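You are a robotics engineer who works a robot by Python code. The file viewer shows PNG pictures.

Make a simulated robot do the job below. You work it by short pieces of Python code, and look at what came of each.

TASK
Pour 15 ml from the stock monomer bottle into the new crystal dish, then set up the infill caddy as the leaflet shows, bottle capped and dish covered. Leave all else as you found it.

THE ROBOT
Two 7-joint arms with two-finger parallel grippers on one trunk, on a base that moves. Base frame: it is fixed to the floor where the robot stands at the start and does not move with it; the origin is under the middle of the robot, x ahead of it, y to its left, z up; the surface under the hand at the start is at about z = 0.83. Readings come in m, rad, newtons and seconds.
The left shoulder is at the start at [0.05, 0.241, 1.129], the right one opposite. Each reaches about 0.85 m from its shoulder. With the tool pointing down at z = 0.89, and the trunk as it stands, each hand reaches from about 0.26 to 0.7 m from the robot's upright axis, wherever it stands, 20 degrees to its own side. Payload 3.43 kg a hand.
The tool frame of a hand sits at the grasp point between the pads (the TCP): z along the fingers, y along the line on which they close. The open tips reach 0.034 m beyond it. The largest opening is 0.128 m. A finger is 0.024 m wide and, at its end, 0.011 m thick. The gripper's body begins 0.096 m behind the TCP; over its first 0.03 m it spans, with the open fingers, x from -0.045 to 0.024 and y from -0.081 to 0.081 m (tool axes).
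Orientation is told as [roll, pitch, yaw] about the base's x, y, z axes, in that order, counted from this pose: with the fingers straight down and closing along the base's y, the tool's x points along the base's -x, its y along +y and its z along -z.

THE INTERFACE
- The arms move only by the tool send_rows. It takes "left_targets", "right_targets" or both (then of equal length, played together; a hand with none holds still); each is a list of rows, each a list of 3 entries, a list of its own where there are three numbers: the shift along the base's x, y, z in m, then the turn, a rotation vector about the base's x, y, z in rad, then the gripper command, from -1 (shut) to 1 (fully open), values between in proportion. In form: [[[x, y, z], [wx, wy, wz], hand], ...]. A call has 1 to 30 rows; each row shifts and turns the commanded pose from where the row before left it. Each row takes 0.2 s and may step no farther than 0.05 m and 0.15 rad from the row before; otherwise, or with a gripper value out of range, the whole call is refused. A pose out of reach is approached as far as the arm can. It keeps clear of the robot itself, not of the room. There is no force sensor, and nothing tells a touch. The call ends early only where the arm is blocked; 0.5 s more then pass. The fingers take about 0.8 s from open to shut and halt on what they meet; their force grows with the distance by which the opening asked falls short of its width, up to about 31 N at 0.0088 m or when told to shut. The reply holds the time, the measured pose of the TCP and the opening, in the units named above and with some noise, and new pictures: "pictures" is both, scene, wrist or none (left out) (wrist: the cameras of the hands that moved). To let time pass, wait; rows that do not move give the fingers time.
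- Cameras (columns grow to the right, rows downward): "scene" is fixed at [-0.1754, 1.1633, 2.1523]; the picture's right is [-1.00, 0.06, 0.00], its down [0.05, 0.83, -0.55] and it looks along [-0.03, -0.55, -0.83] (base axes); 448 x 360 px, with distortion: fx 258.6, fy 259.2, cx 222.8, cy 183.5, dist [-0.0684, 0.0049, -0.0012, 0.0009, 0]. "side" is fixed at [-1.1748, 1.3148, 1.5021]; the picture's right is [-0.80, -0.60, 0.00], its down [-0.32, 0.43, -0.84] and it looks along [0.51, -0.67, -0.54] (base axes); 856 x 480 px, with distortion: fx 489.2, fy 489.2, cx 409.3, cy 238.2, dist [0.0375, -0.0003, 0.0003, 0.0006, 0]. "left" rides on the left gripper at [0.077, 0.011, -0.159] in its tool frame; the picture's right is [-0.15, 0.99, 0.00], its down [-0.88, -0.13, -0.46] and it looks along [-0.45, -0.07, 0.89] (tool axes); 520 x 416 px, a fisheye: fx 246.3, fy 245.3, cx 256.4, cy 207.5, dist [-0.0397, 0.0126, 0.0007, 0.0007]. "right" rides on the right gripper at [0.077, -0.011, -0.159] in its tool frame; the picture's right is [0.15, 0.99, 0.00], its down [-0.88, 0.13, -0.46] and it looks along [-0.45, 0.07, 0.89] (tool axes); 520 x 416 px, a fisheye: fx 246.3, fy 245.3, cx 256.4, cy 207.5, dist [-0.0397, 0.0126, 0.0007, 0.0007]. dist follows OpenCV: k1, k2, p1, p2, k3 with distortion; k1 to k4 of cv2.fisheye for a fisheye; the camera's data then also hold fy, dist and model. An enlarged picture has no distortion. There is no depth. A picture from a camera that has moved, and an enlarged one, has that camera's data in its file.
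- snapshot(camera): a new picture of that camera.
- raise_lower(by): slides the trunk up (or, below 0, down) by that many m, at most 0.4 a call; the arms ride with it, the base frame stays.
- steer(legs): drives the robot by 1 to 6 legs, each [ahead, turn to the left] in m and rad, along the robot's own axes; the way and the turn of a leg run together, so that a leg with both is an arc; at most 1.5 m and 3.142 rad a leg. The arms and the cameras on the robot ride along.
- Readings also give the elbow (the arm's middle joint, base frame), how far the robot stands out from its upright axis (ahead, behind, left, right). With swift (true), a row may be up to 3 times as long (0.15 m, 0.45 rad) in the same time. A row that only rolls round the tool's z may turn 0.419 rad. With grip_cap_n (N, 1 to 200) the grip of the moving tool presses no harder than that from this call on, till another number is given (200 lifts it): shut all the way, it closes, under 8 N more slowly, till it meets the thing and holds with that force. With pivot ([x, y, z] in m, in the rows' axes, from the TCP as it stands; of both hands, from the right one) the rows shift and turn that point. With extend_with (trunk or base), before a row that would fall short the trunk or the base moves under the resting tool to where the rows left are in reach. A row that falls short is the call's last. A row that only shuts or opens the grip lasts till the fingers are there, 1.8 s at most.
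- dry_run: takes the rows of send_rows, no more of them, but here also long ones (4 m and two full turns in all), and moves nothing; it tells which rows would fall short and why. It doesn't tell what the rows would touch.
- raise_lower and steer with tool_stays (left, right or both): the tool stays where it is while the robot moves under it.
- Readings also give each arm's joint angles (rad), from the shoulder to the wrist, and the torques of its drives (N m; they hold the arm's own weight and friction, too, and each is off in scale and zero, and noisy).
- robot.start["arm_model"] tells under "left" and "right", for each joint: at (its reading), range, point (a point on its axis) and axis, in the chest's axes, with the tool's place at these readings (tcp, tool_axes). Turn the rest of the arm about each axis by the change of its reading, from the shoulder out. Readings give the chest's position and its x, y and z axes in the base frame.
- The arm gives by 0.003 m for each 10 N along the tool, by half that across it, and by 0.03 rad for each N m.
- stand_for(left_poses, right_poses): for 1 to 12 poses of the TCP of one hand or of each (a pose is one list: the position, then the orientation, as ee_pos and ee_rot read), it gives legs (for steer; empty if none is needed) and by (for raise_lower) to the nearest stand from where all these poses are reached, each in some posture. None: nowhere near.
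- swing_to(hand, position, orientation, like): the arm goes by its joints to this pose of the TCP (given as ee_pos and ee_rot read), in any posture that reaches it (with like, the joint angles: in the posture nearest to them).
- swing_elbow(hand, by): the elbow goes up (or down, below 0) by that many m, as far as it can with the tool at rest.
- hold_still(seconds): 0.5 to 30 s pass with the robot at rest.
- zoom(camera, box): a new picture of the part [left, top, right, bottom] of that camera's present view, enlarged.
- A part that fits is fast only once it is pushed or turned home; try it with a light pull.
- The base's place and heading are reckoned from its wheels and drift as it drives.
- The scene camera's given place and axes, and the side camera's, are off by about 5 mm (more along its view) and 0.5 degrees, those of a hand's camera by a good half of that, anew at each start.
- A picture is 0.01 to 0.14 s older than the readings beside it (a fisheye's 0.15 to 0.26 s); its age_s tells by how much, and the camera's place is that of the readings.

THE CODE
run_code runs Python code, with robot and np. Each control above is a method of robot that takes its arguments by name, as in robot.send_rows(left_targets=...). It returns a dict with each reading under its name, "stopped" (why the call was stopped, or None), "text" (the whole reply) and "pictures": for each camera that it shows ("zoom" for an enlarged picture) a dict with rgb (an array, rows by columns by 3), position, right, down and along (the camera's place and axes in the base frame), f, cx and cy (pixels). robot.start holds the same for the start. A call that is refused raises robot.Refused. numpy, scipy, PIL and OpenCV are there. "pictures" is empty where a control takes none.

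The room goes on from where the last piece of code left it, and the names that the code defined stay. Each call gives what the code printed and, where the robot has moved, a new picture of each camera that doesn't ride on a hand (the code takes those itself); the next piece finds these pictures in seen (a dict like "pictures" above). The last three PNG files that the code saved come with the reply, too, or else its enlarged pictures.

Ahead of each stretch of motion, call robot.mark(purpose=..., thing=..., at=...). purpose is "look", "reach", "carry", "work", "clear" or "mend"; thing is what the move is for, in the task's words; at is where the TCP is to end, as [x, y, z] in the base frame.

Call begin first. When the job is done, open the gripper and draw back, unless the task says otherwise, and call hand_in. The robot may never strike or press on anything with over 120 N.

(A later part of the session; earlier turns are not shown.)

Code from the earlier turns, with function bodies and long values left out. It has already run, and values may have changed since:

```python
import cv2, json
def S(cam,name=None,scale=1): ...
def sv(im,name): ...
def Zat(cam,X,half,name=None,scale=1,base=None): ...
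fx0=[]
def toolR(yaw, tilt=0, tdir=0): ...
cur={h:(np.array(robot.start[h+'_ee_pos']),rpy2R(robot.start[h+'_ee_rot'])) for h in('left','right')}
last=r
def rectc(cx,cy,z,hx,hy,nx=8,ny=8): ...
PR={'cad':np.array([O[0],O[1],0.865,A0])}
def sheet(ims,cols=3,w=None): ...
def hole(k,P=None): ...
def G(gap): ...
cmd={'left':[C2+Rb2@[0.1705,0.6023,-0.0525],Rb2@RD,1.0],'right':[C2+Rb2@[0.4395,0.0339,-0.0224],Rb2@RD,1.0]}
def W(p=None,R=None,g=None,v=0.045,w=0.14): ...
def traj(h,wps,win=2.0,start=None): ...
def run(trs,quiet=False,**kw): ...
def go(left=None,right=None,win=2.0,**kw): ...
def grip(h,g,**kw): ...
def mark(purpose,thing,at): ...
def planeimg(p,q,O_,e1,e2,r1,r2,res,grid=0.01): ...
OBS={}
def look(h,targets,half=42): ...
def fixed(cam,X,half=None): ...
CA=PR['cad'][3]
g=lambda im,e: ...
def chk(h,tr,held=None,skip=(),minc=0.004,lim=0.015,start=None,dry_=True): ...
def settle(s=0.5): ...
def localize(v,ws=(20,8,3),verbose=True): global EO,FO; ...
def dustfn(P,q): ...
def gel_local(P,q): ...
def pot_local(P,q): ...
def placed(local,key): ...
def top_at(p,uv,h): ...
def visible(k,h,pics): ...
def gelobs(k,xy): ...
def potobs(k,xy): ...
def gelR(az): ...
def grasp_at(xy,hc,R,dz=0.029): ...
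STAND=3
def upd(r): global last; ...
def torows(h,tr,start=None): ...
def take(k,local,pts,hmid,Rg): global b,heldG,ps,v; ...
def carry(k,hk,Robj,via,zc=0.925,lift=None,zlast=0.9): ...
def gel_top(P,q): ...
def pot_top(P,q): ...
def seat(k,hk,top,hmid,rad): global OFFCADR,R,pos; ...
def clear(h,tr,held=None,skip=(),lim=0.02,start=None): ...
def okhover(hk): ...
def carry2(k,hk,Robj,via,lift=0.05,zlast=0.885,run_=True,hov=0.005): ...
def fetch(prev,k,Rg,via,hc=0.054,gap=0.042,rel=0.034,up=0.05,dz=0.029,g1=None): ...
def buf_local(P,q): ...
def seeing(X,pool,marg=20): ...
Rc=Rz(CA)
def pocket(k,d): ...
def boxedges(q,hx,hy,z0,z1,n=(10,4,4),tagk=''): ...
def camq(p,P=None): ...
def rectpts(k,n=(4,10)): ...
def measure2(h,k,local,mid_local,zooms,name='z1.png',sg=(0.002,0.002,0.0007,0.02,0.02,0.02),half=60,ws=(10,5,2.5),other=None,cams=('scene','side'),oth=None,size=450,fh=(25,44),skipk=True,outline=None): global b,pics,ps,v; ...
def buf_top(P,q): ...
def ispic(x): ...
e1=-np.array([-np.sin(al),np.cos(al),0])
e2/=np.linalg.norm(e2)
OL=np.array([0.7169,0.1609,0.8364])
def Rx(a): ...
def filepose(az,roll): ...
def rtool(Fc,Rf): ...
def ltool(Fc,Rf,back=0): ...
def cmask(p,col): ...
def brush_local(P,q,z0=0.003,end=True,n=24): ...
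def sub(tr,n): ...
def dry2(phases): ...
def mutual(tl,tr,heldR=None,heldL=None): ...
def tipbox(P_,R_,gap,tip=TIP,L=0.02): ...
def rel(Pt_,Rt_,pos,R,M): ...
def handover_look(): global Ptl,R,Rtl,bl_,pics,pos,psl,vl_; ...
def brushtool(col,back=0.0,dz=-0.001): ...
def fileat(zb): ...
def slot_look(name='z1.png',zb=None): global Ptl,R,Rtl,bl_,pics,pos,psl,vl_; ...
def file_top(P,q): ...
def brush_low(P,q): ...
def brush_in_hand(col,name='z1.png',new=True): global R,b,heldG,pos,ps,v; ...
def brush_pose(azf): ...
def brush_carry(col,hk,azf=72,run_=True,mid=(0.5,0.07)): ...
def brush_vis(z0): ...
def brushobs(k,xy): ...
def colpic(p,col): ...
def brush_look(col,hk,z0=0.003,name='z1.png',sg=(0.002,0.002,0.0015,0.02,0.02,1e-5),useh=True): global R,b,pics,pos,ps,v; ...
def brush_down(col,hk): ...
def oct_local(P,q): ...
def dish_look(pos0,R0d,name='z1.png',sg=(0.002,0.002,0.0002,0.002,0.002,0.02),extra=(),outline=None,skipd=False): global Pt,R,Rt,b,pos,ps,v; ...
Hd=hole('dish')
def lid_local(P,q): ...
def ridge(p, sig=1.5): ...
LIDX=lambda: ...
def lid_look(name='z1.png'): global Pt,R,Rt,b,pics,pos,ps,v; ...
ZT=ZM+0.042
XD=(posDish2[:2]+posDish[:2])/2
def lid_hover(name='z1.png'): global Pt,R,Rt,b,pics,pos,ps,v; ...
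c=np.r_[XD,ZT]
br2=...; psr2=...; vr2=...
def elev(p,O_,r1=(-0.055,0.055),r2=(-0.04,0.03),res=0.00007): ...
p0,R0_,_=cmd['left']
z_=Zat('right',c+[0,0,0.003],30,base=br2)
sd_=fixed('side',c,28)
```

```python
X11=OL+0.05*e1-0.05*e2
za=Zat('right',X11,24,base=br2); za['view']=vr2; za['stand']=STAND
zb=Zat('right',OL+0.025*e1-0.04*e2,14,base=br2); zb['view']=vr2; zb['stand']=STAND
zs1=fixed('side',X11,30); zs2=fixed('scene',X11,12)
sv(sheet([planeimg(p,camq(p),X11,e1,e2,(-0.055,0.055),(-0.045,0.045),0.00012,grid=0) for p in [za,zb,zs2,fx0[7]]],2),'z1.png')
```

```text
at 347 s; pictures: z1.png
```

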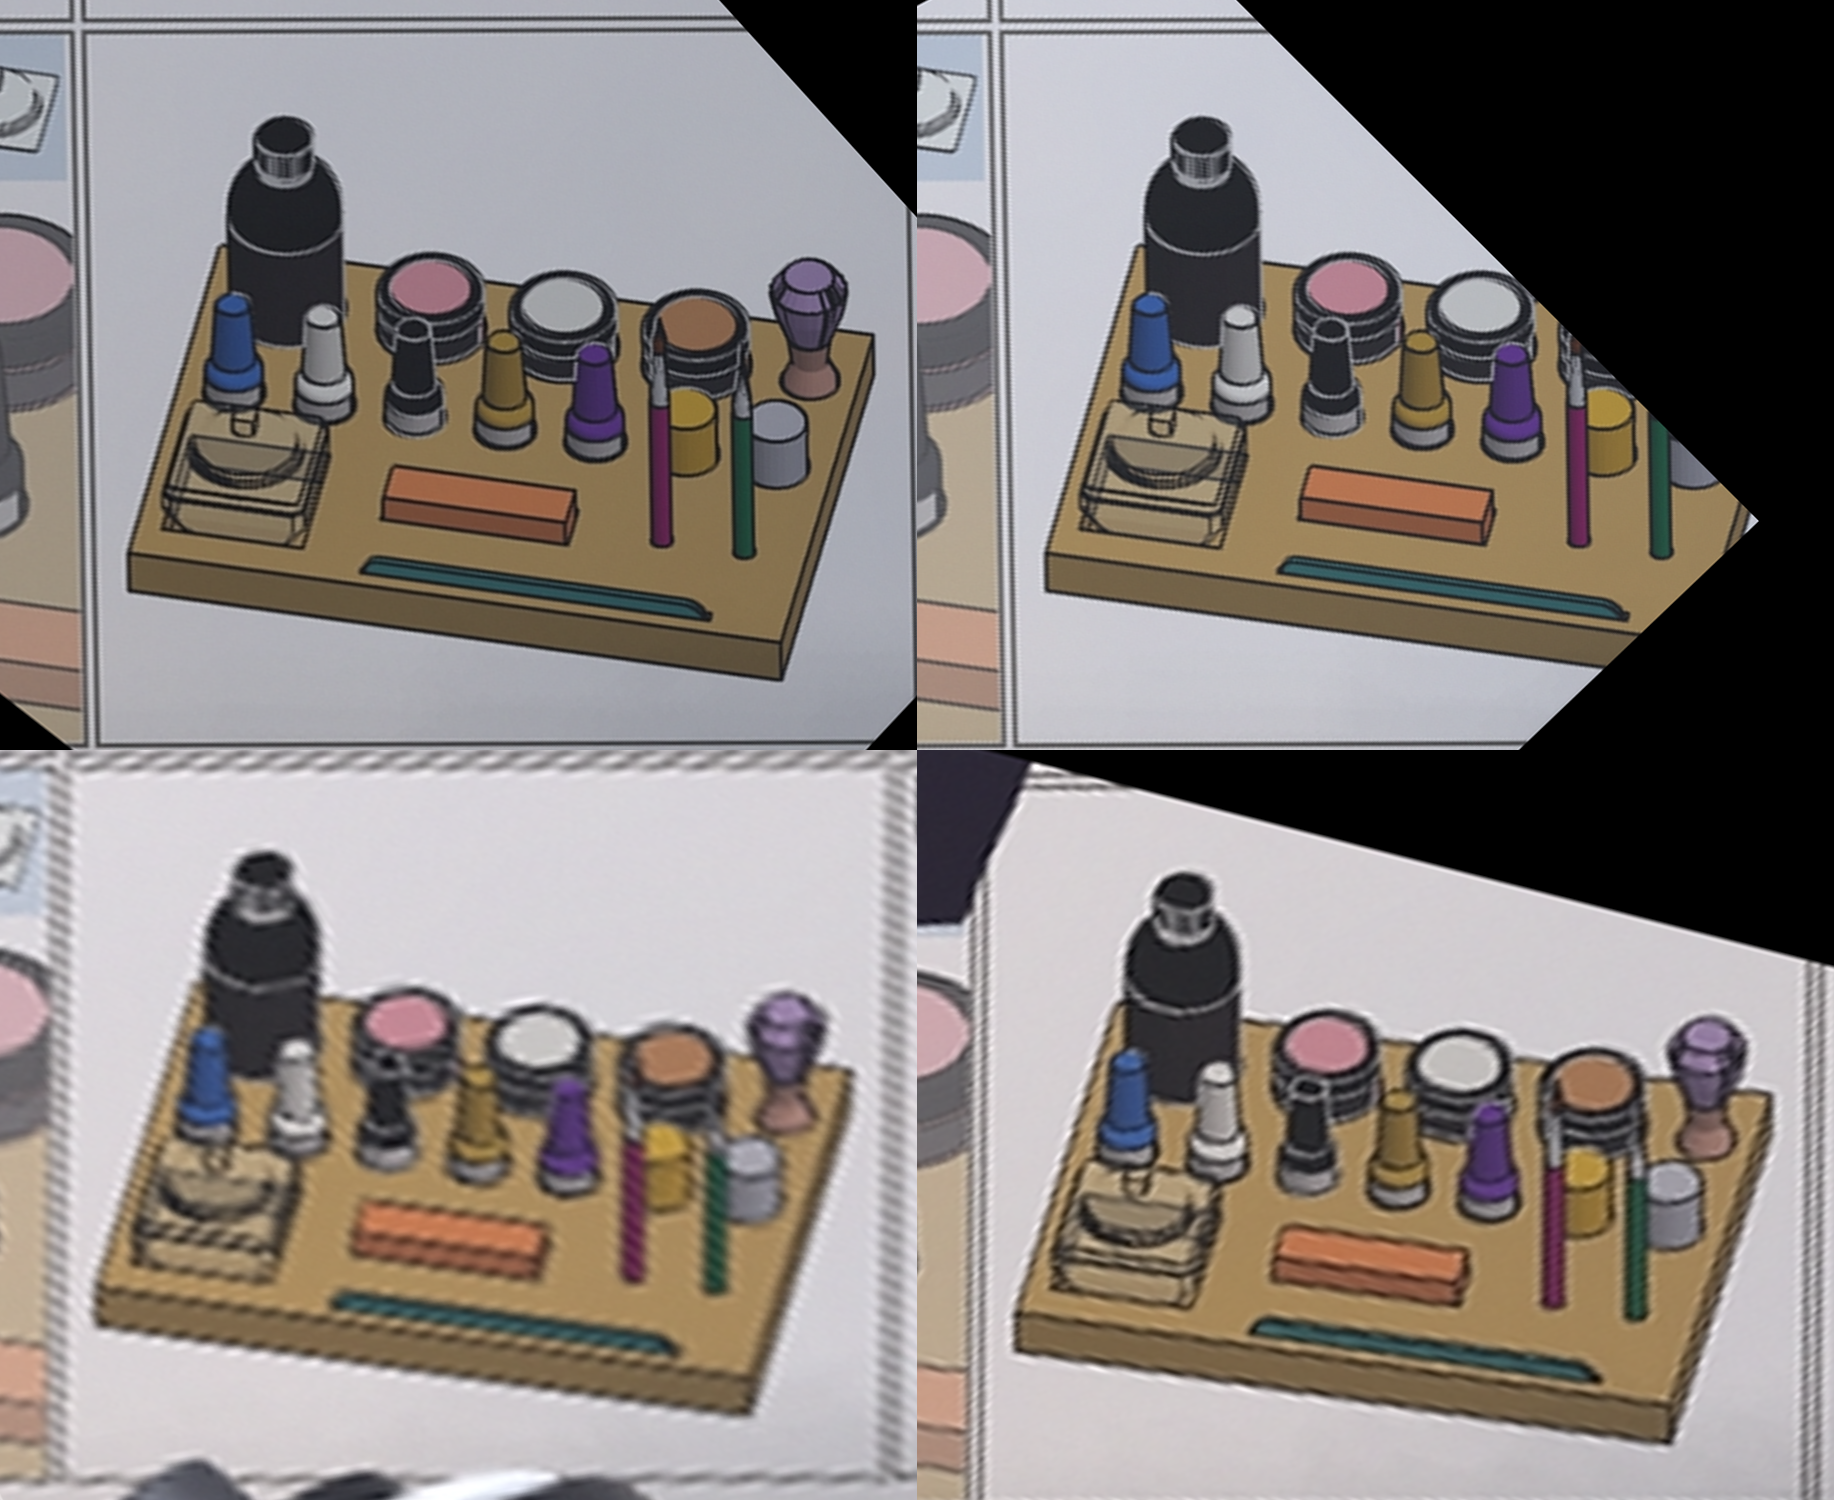

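```python
P3=np.array([[-120,170,0],[-120,-170,0],[120,-170,0],[120,170,0],[-120,170,-28],[-120,-170,-28],[-55,-95,0],[-55,-95,95.4],[-55,-138,95.4],[-62-36.5,120+36.5,0],[-62-36.5,120-36.5,0]],float)
P2=np.array([[129,551],[783,641],[873,335],[221,246],[129,591],[781,681],[661,541],[660,402],[743,413],[162,529],[304,548]],float)
Aff=np.linalg.lstsq(np.c_[P3,np.ones(len(P3))],P2,rcond=None)[0]; print(np.round(np.c_[P3,np.ones(len(P3))]@Aff-P2,1).T,Aff)
s_=4.0; res=0.00012/s_; x0,y0=140,385
base_=planeimg(zb,camq(zb),X11,e1,e2,(-0.055+x0*0.00012,-0.055+(x0+210)*0.00012),(-0.045+y0*0.00012,-0.045+(y0+180)*0.00012),res,grid=0)
ims=[g(base_,0.8) if False else base_]
for gap in (4.4,0):
    im=base_.copy(); o=np.array([-62,120,22.])
    def draw(X,col):
        for u in (np.c_[X,np.ones(len(X))]@Aff-[x0,y0])*s_: cv2.circle(im,tuple(np.round(u*16).astype(int)),28,col,-1,cv2.LINE_AA,4)
    draw(oct_local(PR,None)[0][:56]*1000+o-[0,0,42],(0,0,255)); draw(rectc(0,0,gap,33.2,33.2,14,14)[0]+o,(255,0,0)); draw(rectc(0,0,gap+27.7,5.5,5.5,3,3)[0]+o,(255,0,0)); draw(rectc(0,0,gap+17,5.5,5.5,3,3)[0]+o,(0,160,0)); ims.append(im)
sv(sheet(ims,2),'z1.png')
```

```text
[[-0.3 -1.8  0.1 -0.4  0.3  0.8  1.2  0.4 -0.1  0.9 -1. ]
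 [ 0.9  0.4  0.6  0.   1.   0.5 -2.2  0.1  0.4 -1.  -0.7]] [[  0.3825  -1.2743]
 [ -1.9191  -0.2633]
 [ -0.0187  -1.4335]
 [500.902  443.723 ]]
at 347 s; pictures: z1.png
```

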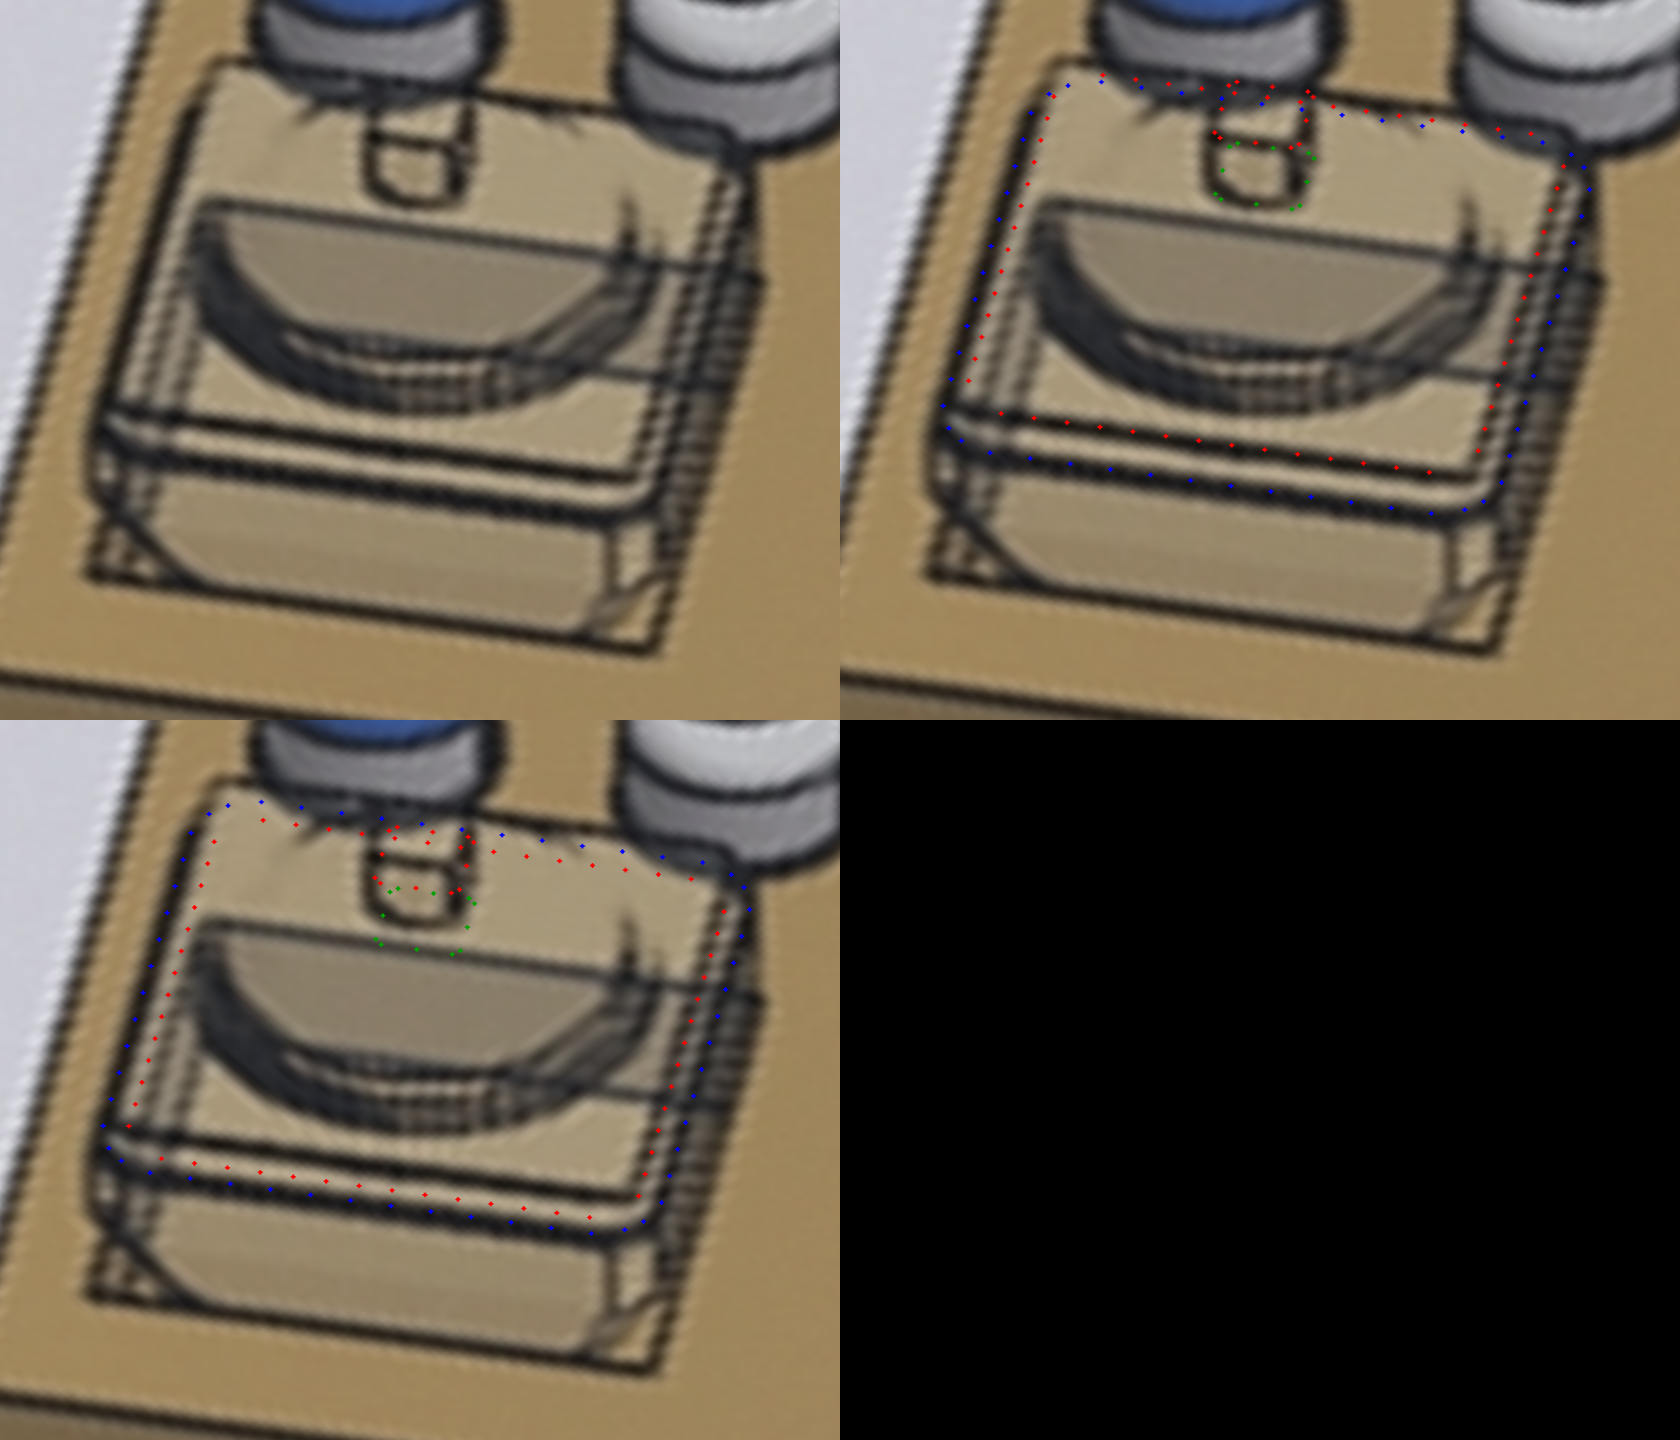

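```python
OBS['lid']=[('b',XD.copy(),(CA,0.033,0.033),ZT,ZT+0.008),('c',XD.copy(),0.027,ZT,ZT+0.013),('c',XD.copy(),0.016,ZT,ZT+0.0185),('b',XD.copy(),(CA,0.006,0.006),ZT,ZT+0.033)]
p0,R0_,_=cmd['left']
tl=traj('left',[W(p0+[0,0,0.045],v=0.025,g=G(0.035)),W([0.43,0.56,1.03],toolR(5),g=1.0,v=0.04)])
chk('left',tl,minc=0.002,lim=0.03); mark('clear','dish lid',tl[-1][0]); run({'left':tl}); settle()
Cc=np.array([0.533,0.268,0.89])
f1=fixed('side',Cc,75); f2=fixed('scene',Cc,45); bl=S('left'); brr=S('right')
f3=Zat('left',Cc,75,base=bl)
sv(cv2.resize(f1['rgb'],None,fx=2,fy=2,interpolation=cv2.INTER_CUBIC),'z1.png'); sv(cv2.resize(f2['rgb'],None,fx=3,fy=3,interpolation=cv2.INTER_CUBIC),'z2.png'); sv(np.hstack([cv2.resize(f3['rgb'],(832,832)),cv2.resize(bl['rgb'],None,fx=2,fy=2)]),'z3.png')
```

```text
rows 9 clear {'hand:dish': (23.3, 0), 'hand:lid': (4.9, 0)} | every row is in reach
t 349.0 left pos [0.4272 0.5611 1.032 ] err mm [-2.8  1.1  2. ] mrad [-2.8 -2.3  3.7] gap 0.1282 
   q [1.627, 1.0, -1.347, 1.92, 1.693, -1.81, 0.794] tau [14.66, 0.37, 7.48, -0.03, -0.03, 0.03, -0.04] chest z 1.1799
at 350 s; pictures: scene, side, z1.png, z2.png, z3.png
```

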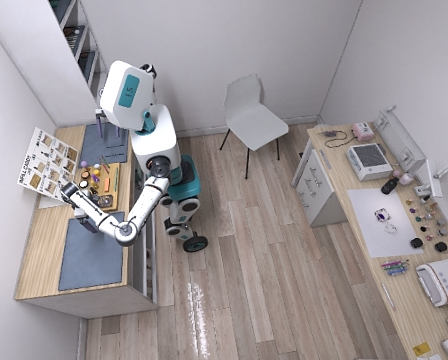

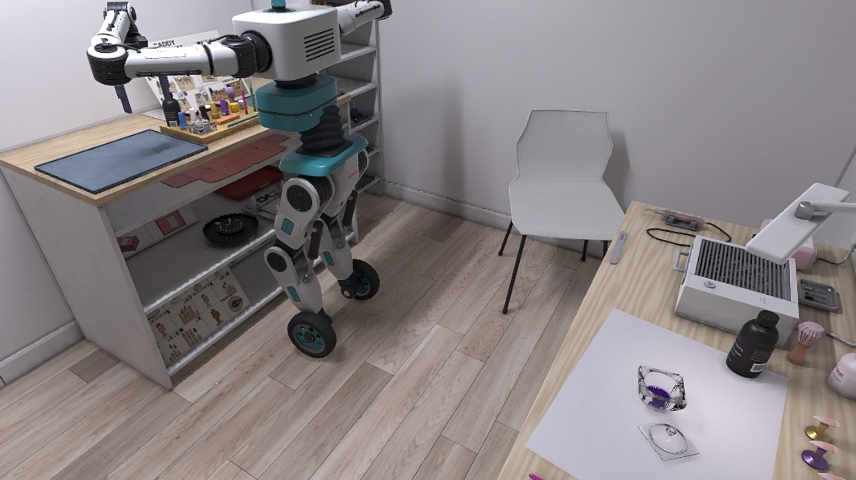

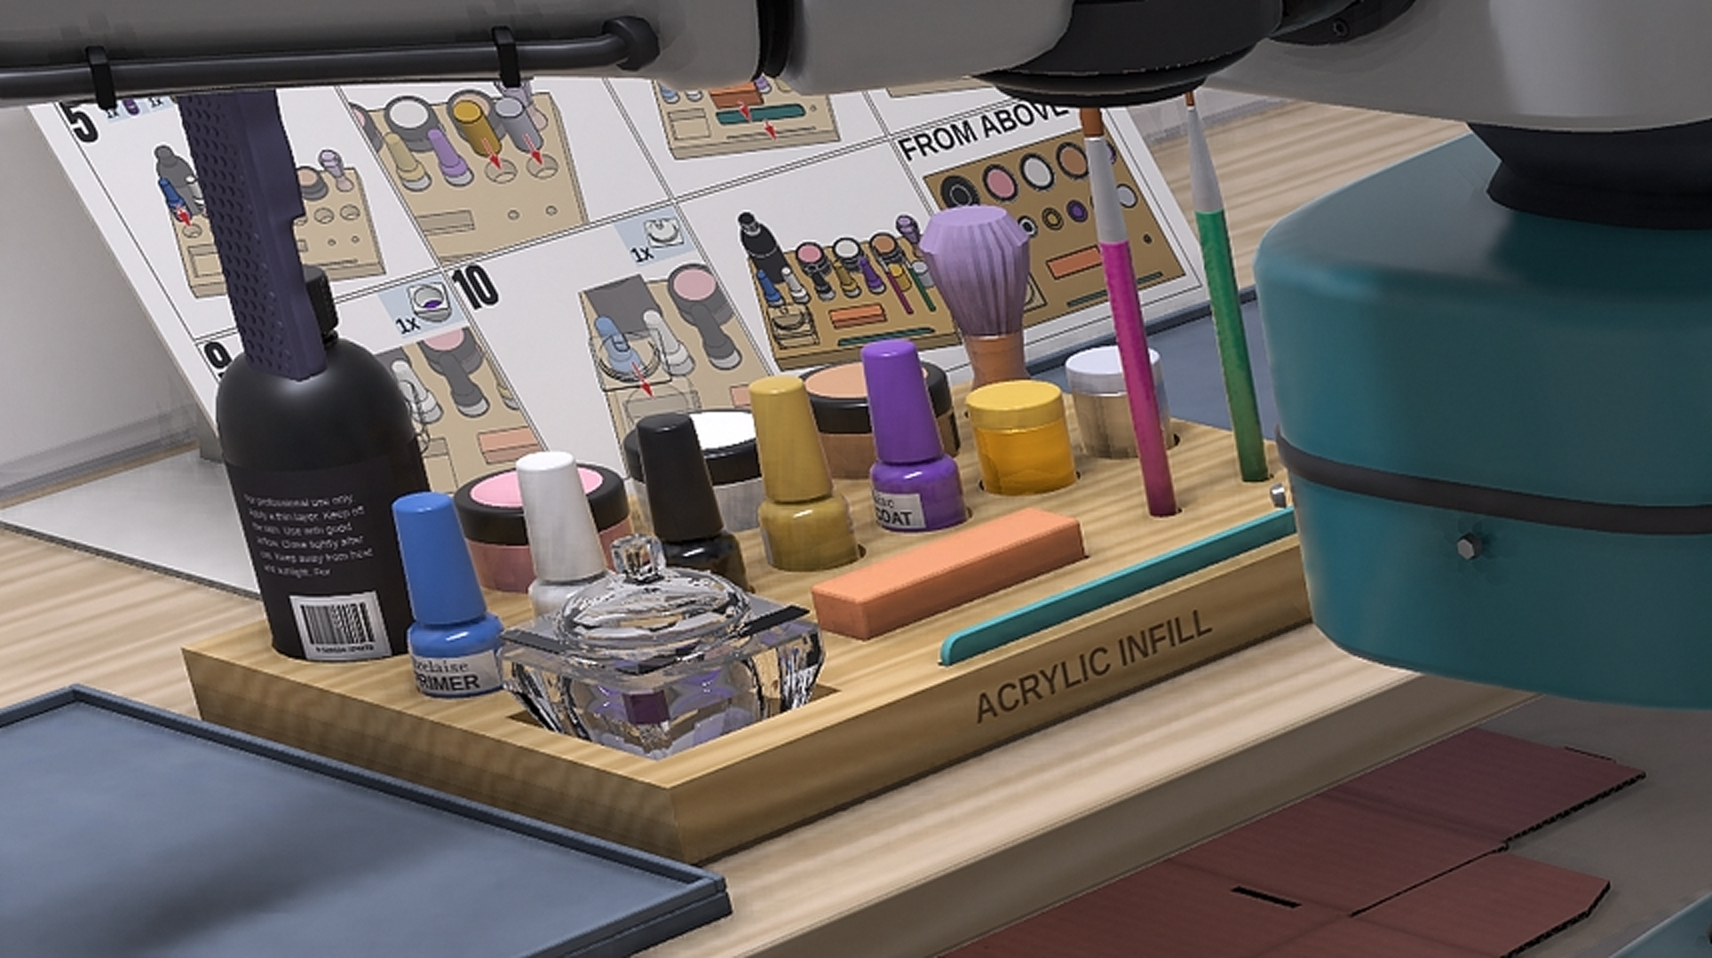

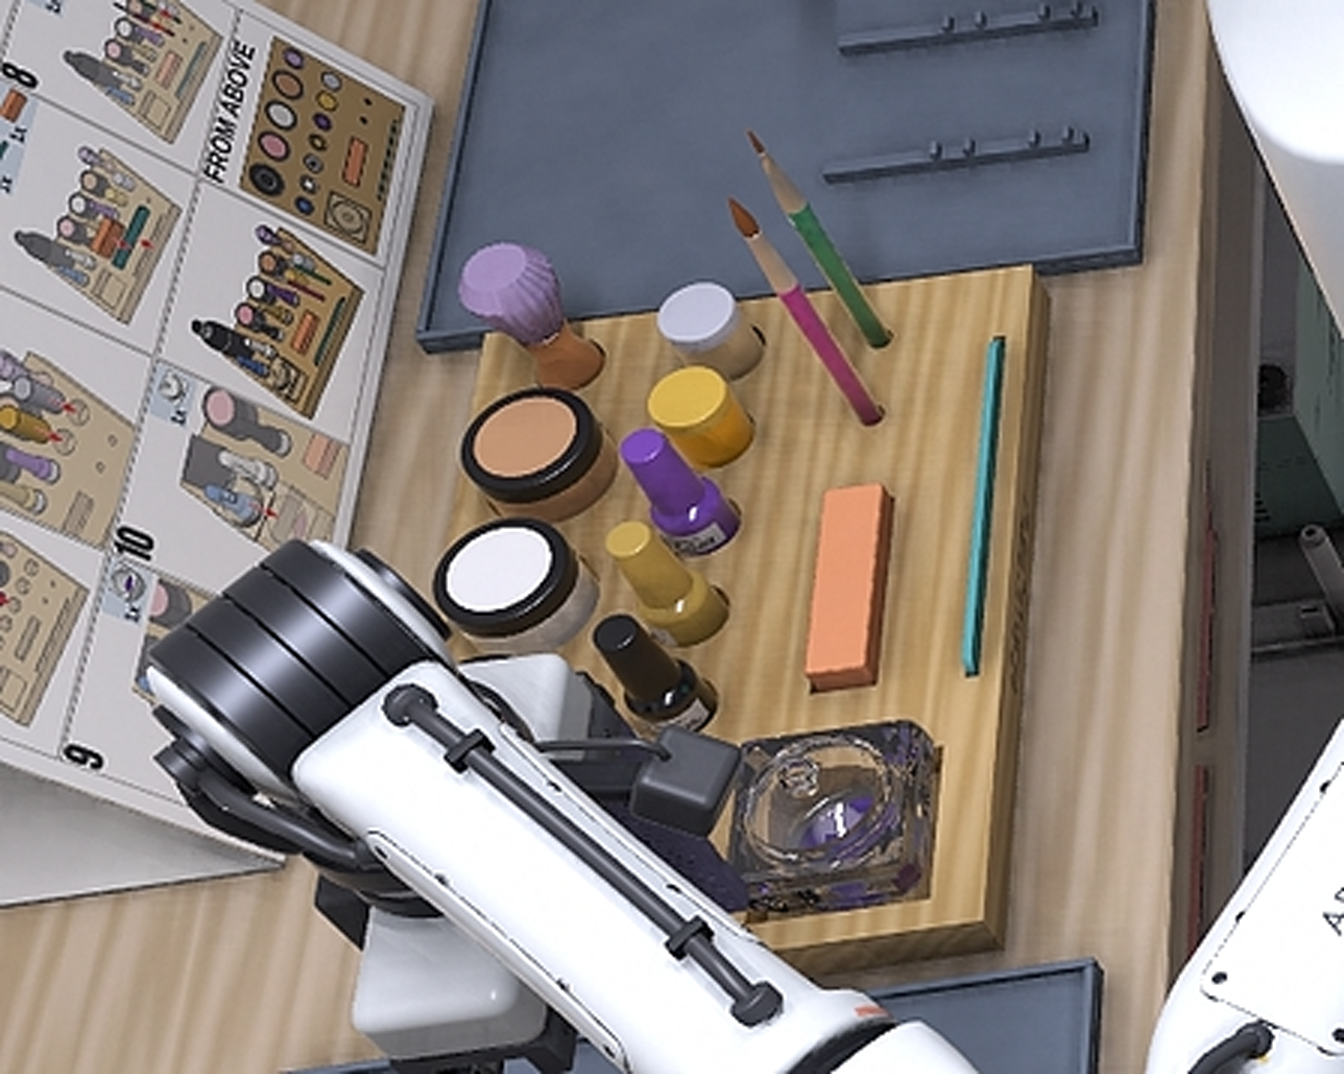

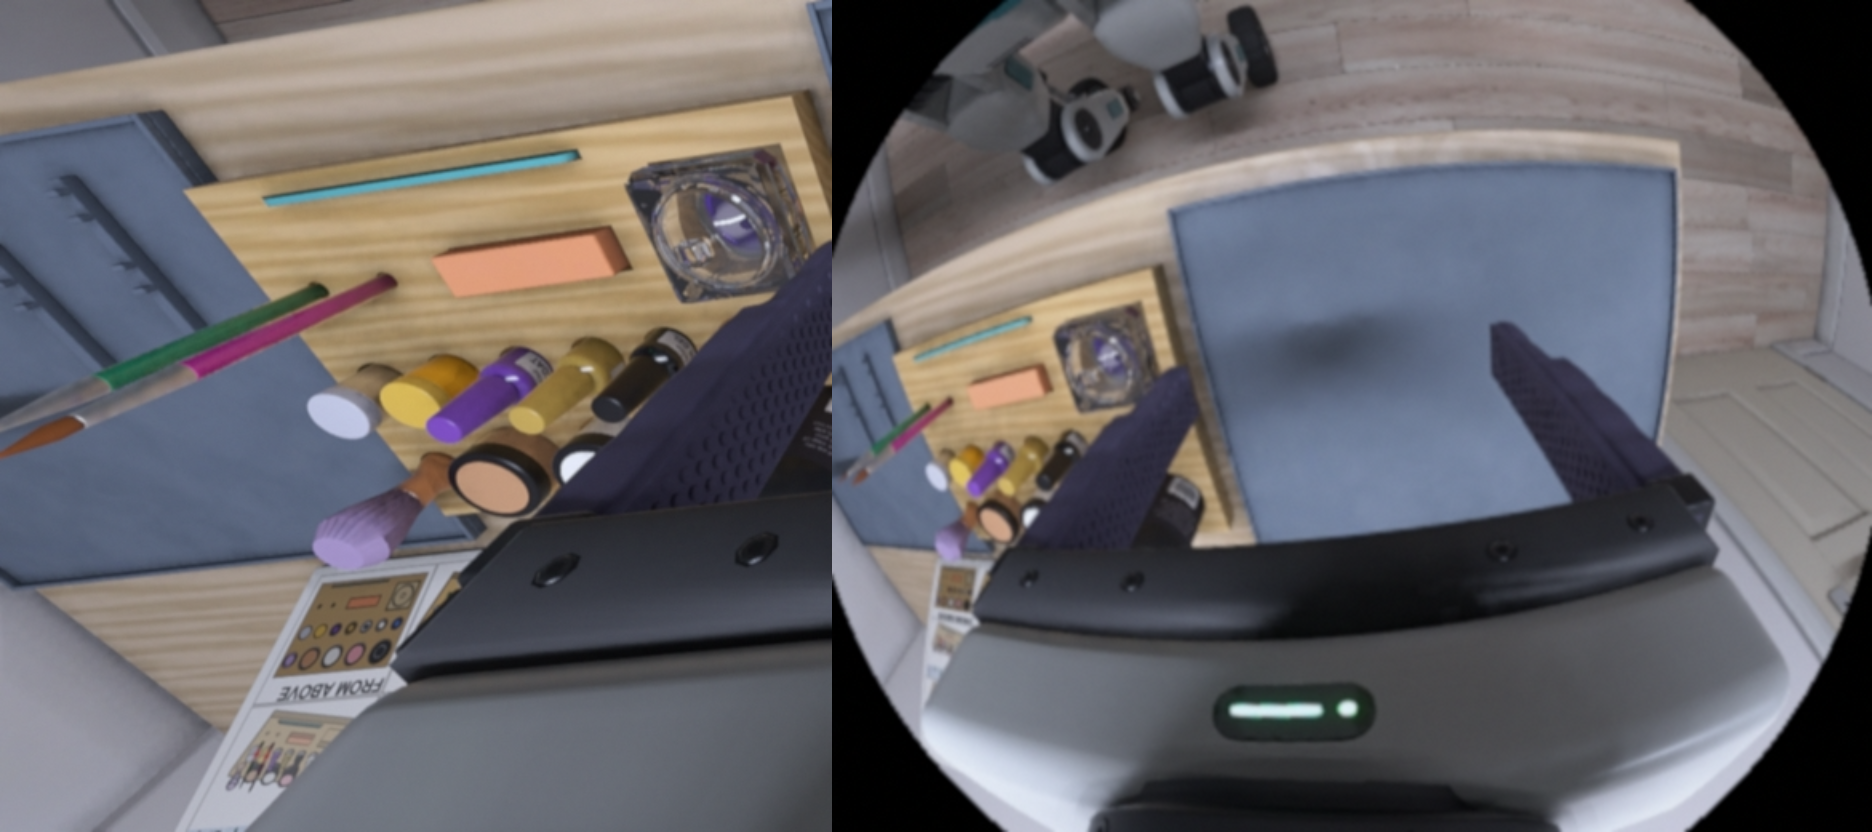

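```python
sd_=fixed('side',c,28); sv(elev(sd_,c,res=0.0001),'z1.png')
for h in('left','right'): print(h,np.round(cur[h][0],3),last[h+'_finger_gap'],clear(h,[list(cmd[h])],lim=0.13))
hb=hole('bottle')+[0,0,0.11]; sv(np.hstack([cv2.resize(Zat('right',hb,28,base=brr)['rgb'],(520,520)),cv2.resize(fixed('side',hb,30)['rgb'],(927,520))]),'z2.png')
```

```text
az -29.640000572223567 el 18.337566613685258
left [0.427 0.561 1.032] 0.1282 {}
right [ 0.477 -0.058  0.988] 0.1002 {'hand:bench': (127.9, 0), 'hand:matR': (119.9, 0), 'hand:shelf': (86.7, 0), 'hand:bar0': (112.5, 0), 'hand:bar1': (106.8, 0)}
at 350 s; pictures: z1.png, z2.png
```

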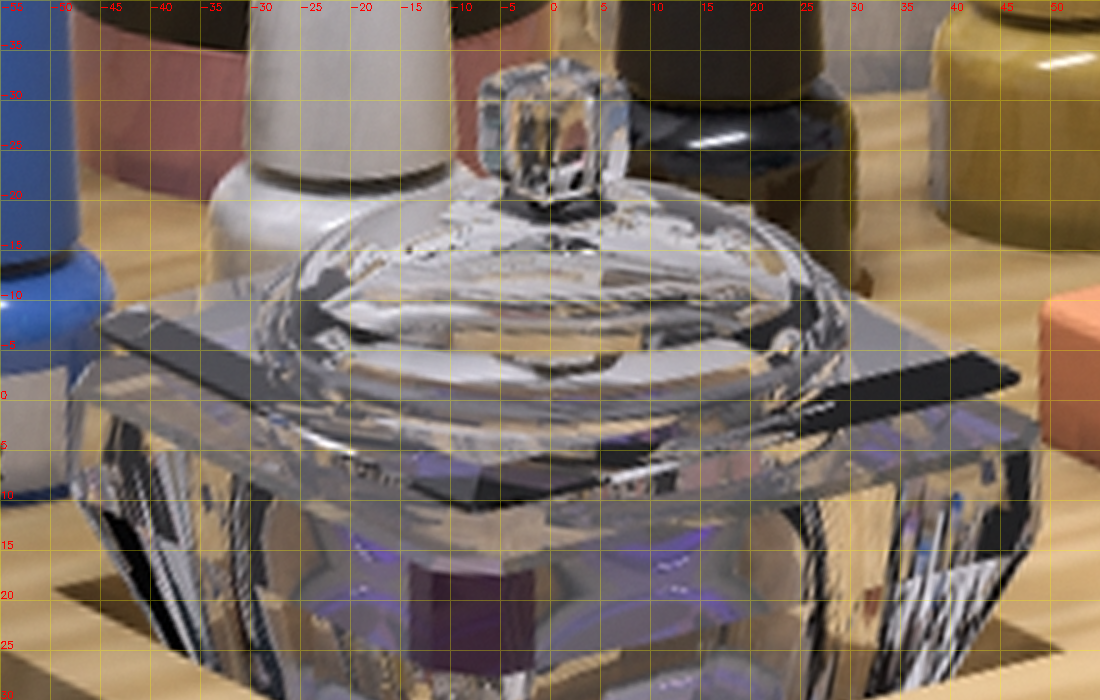

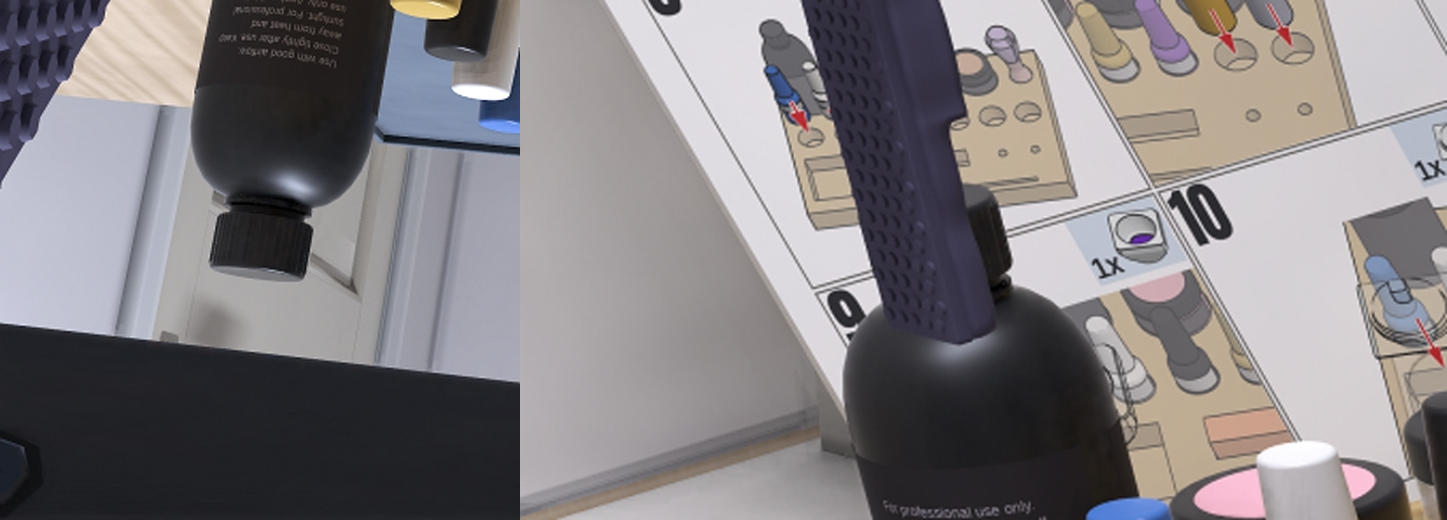

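Request:
hand_in()

```text
Handed in.
```

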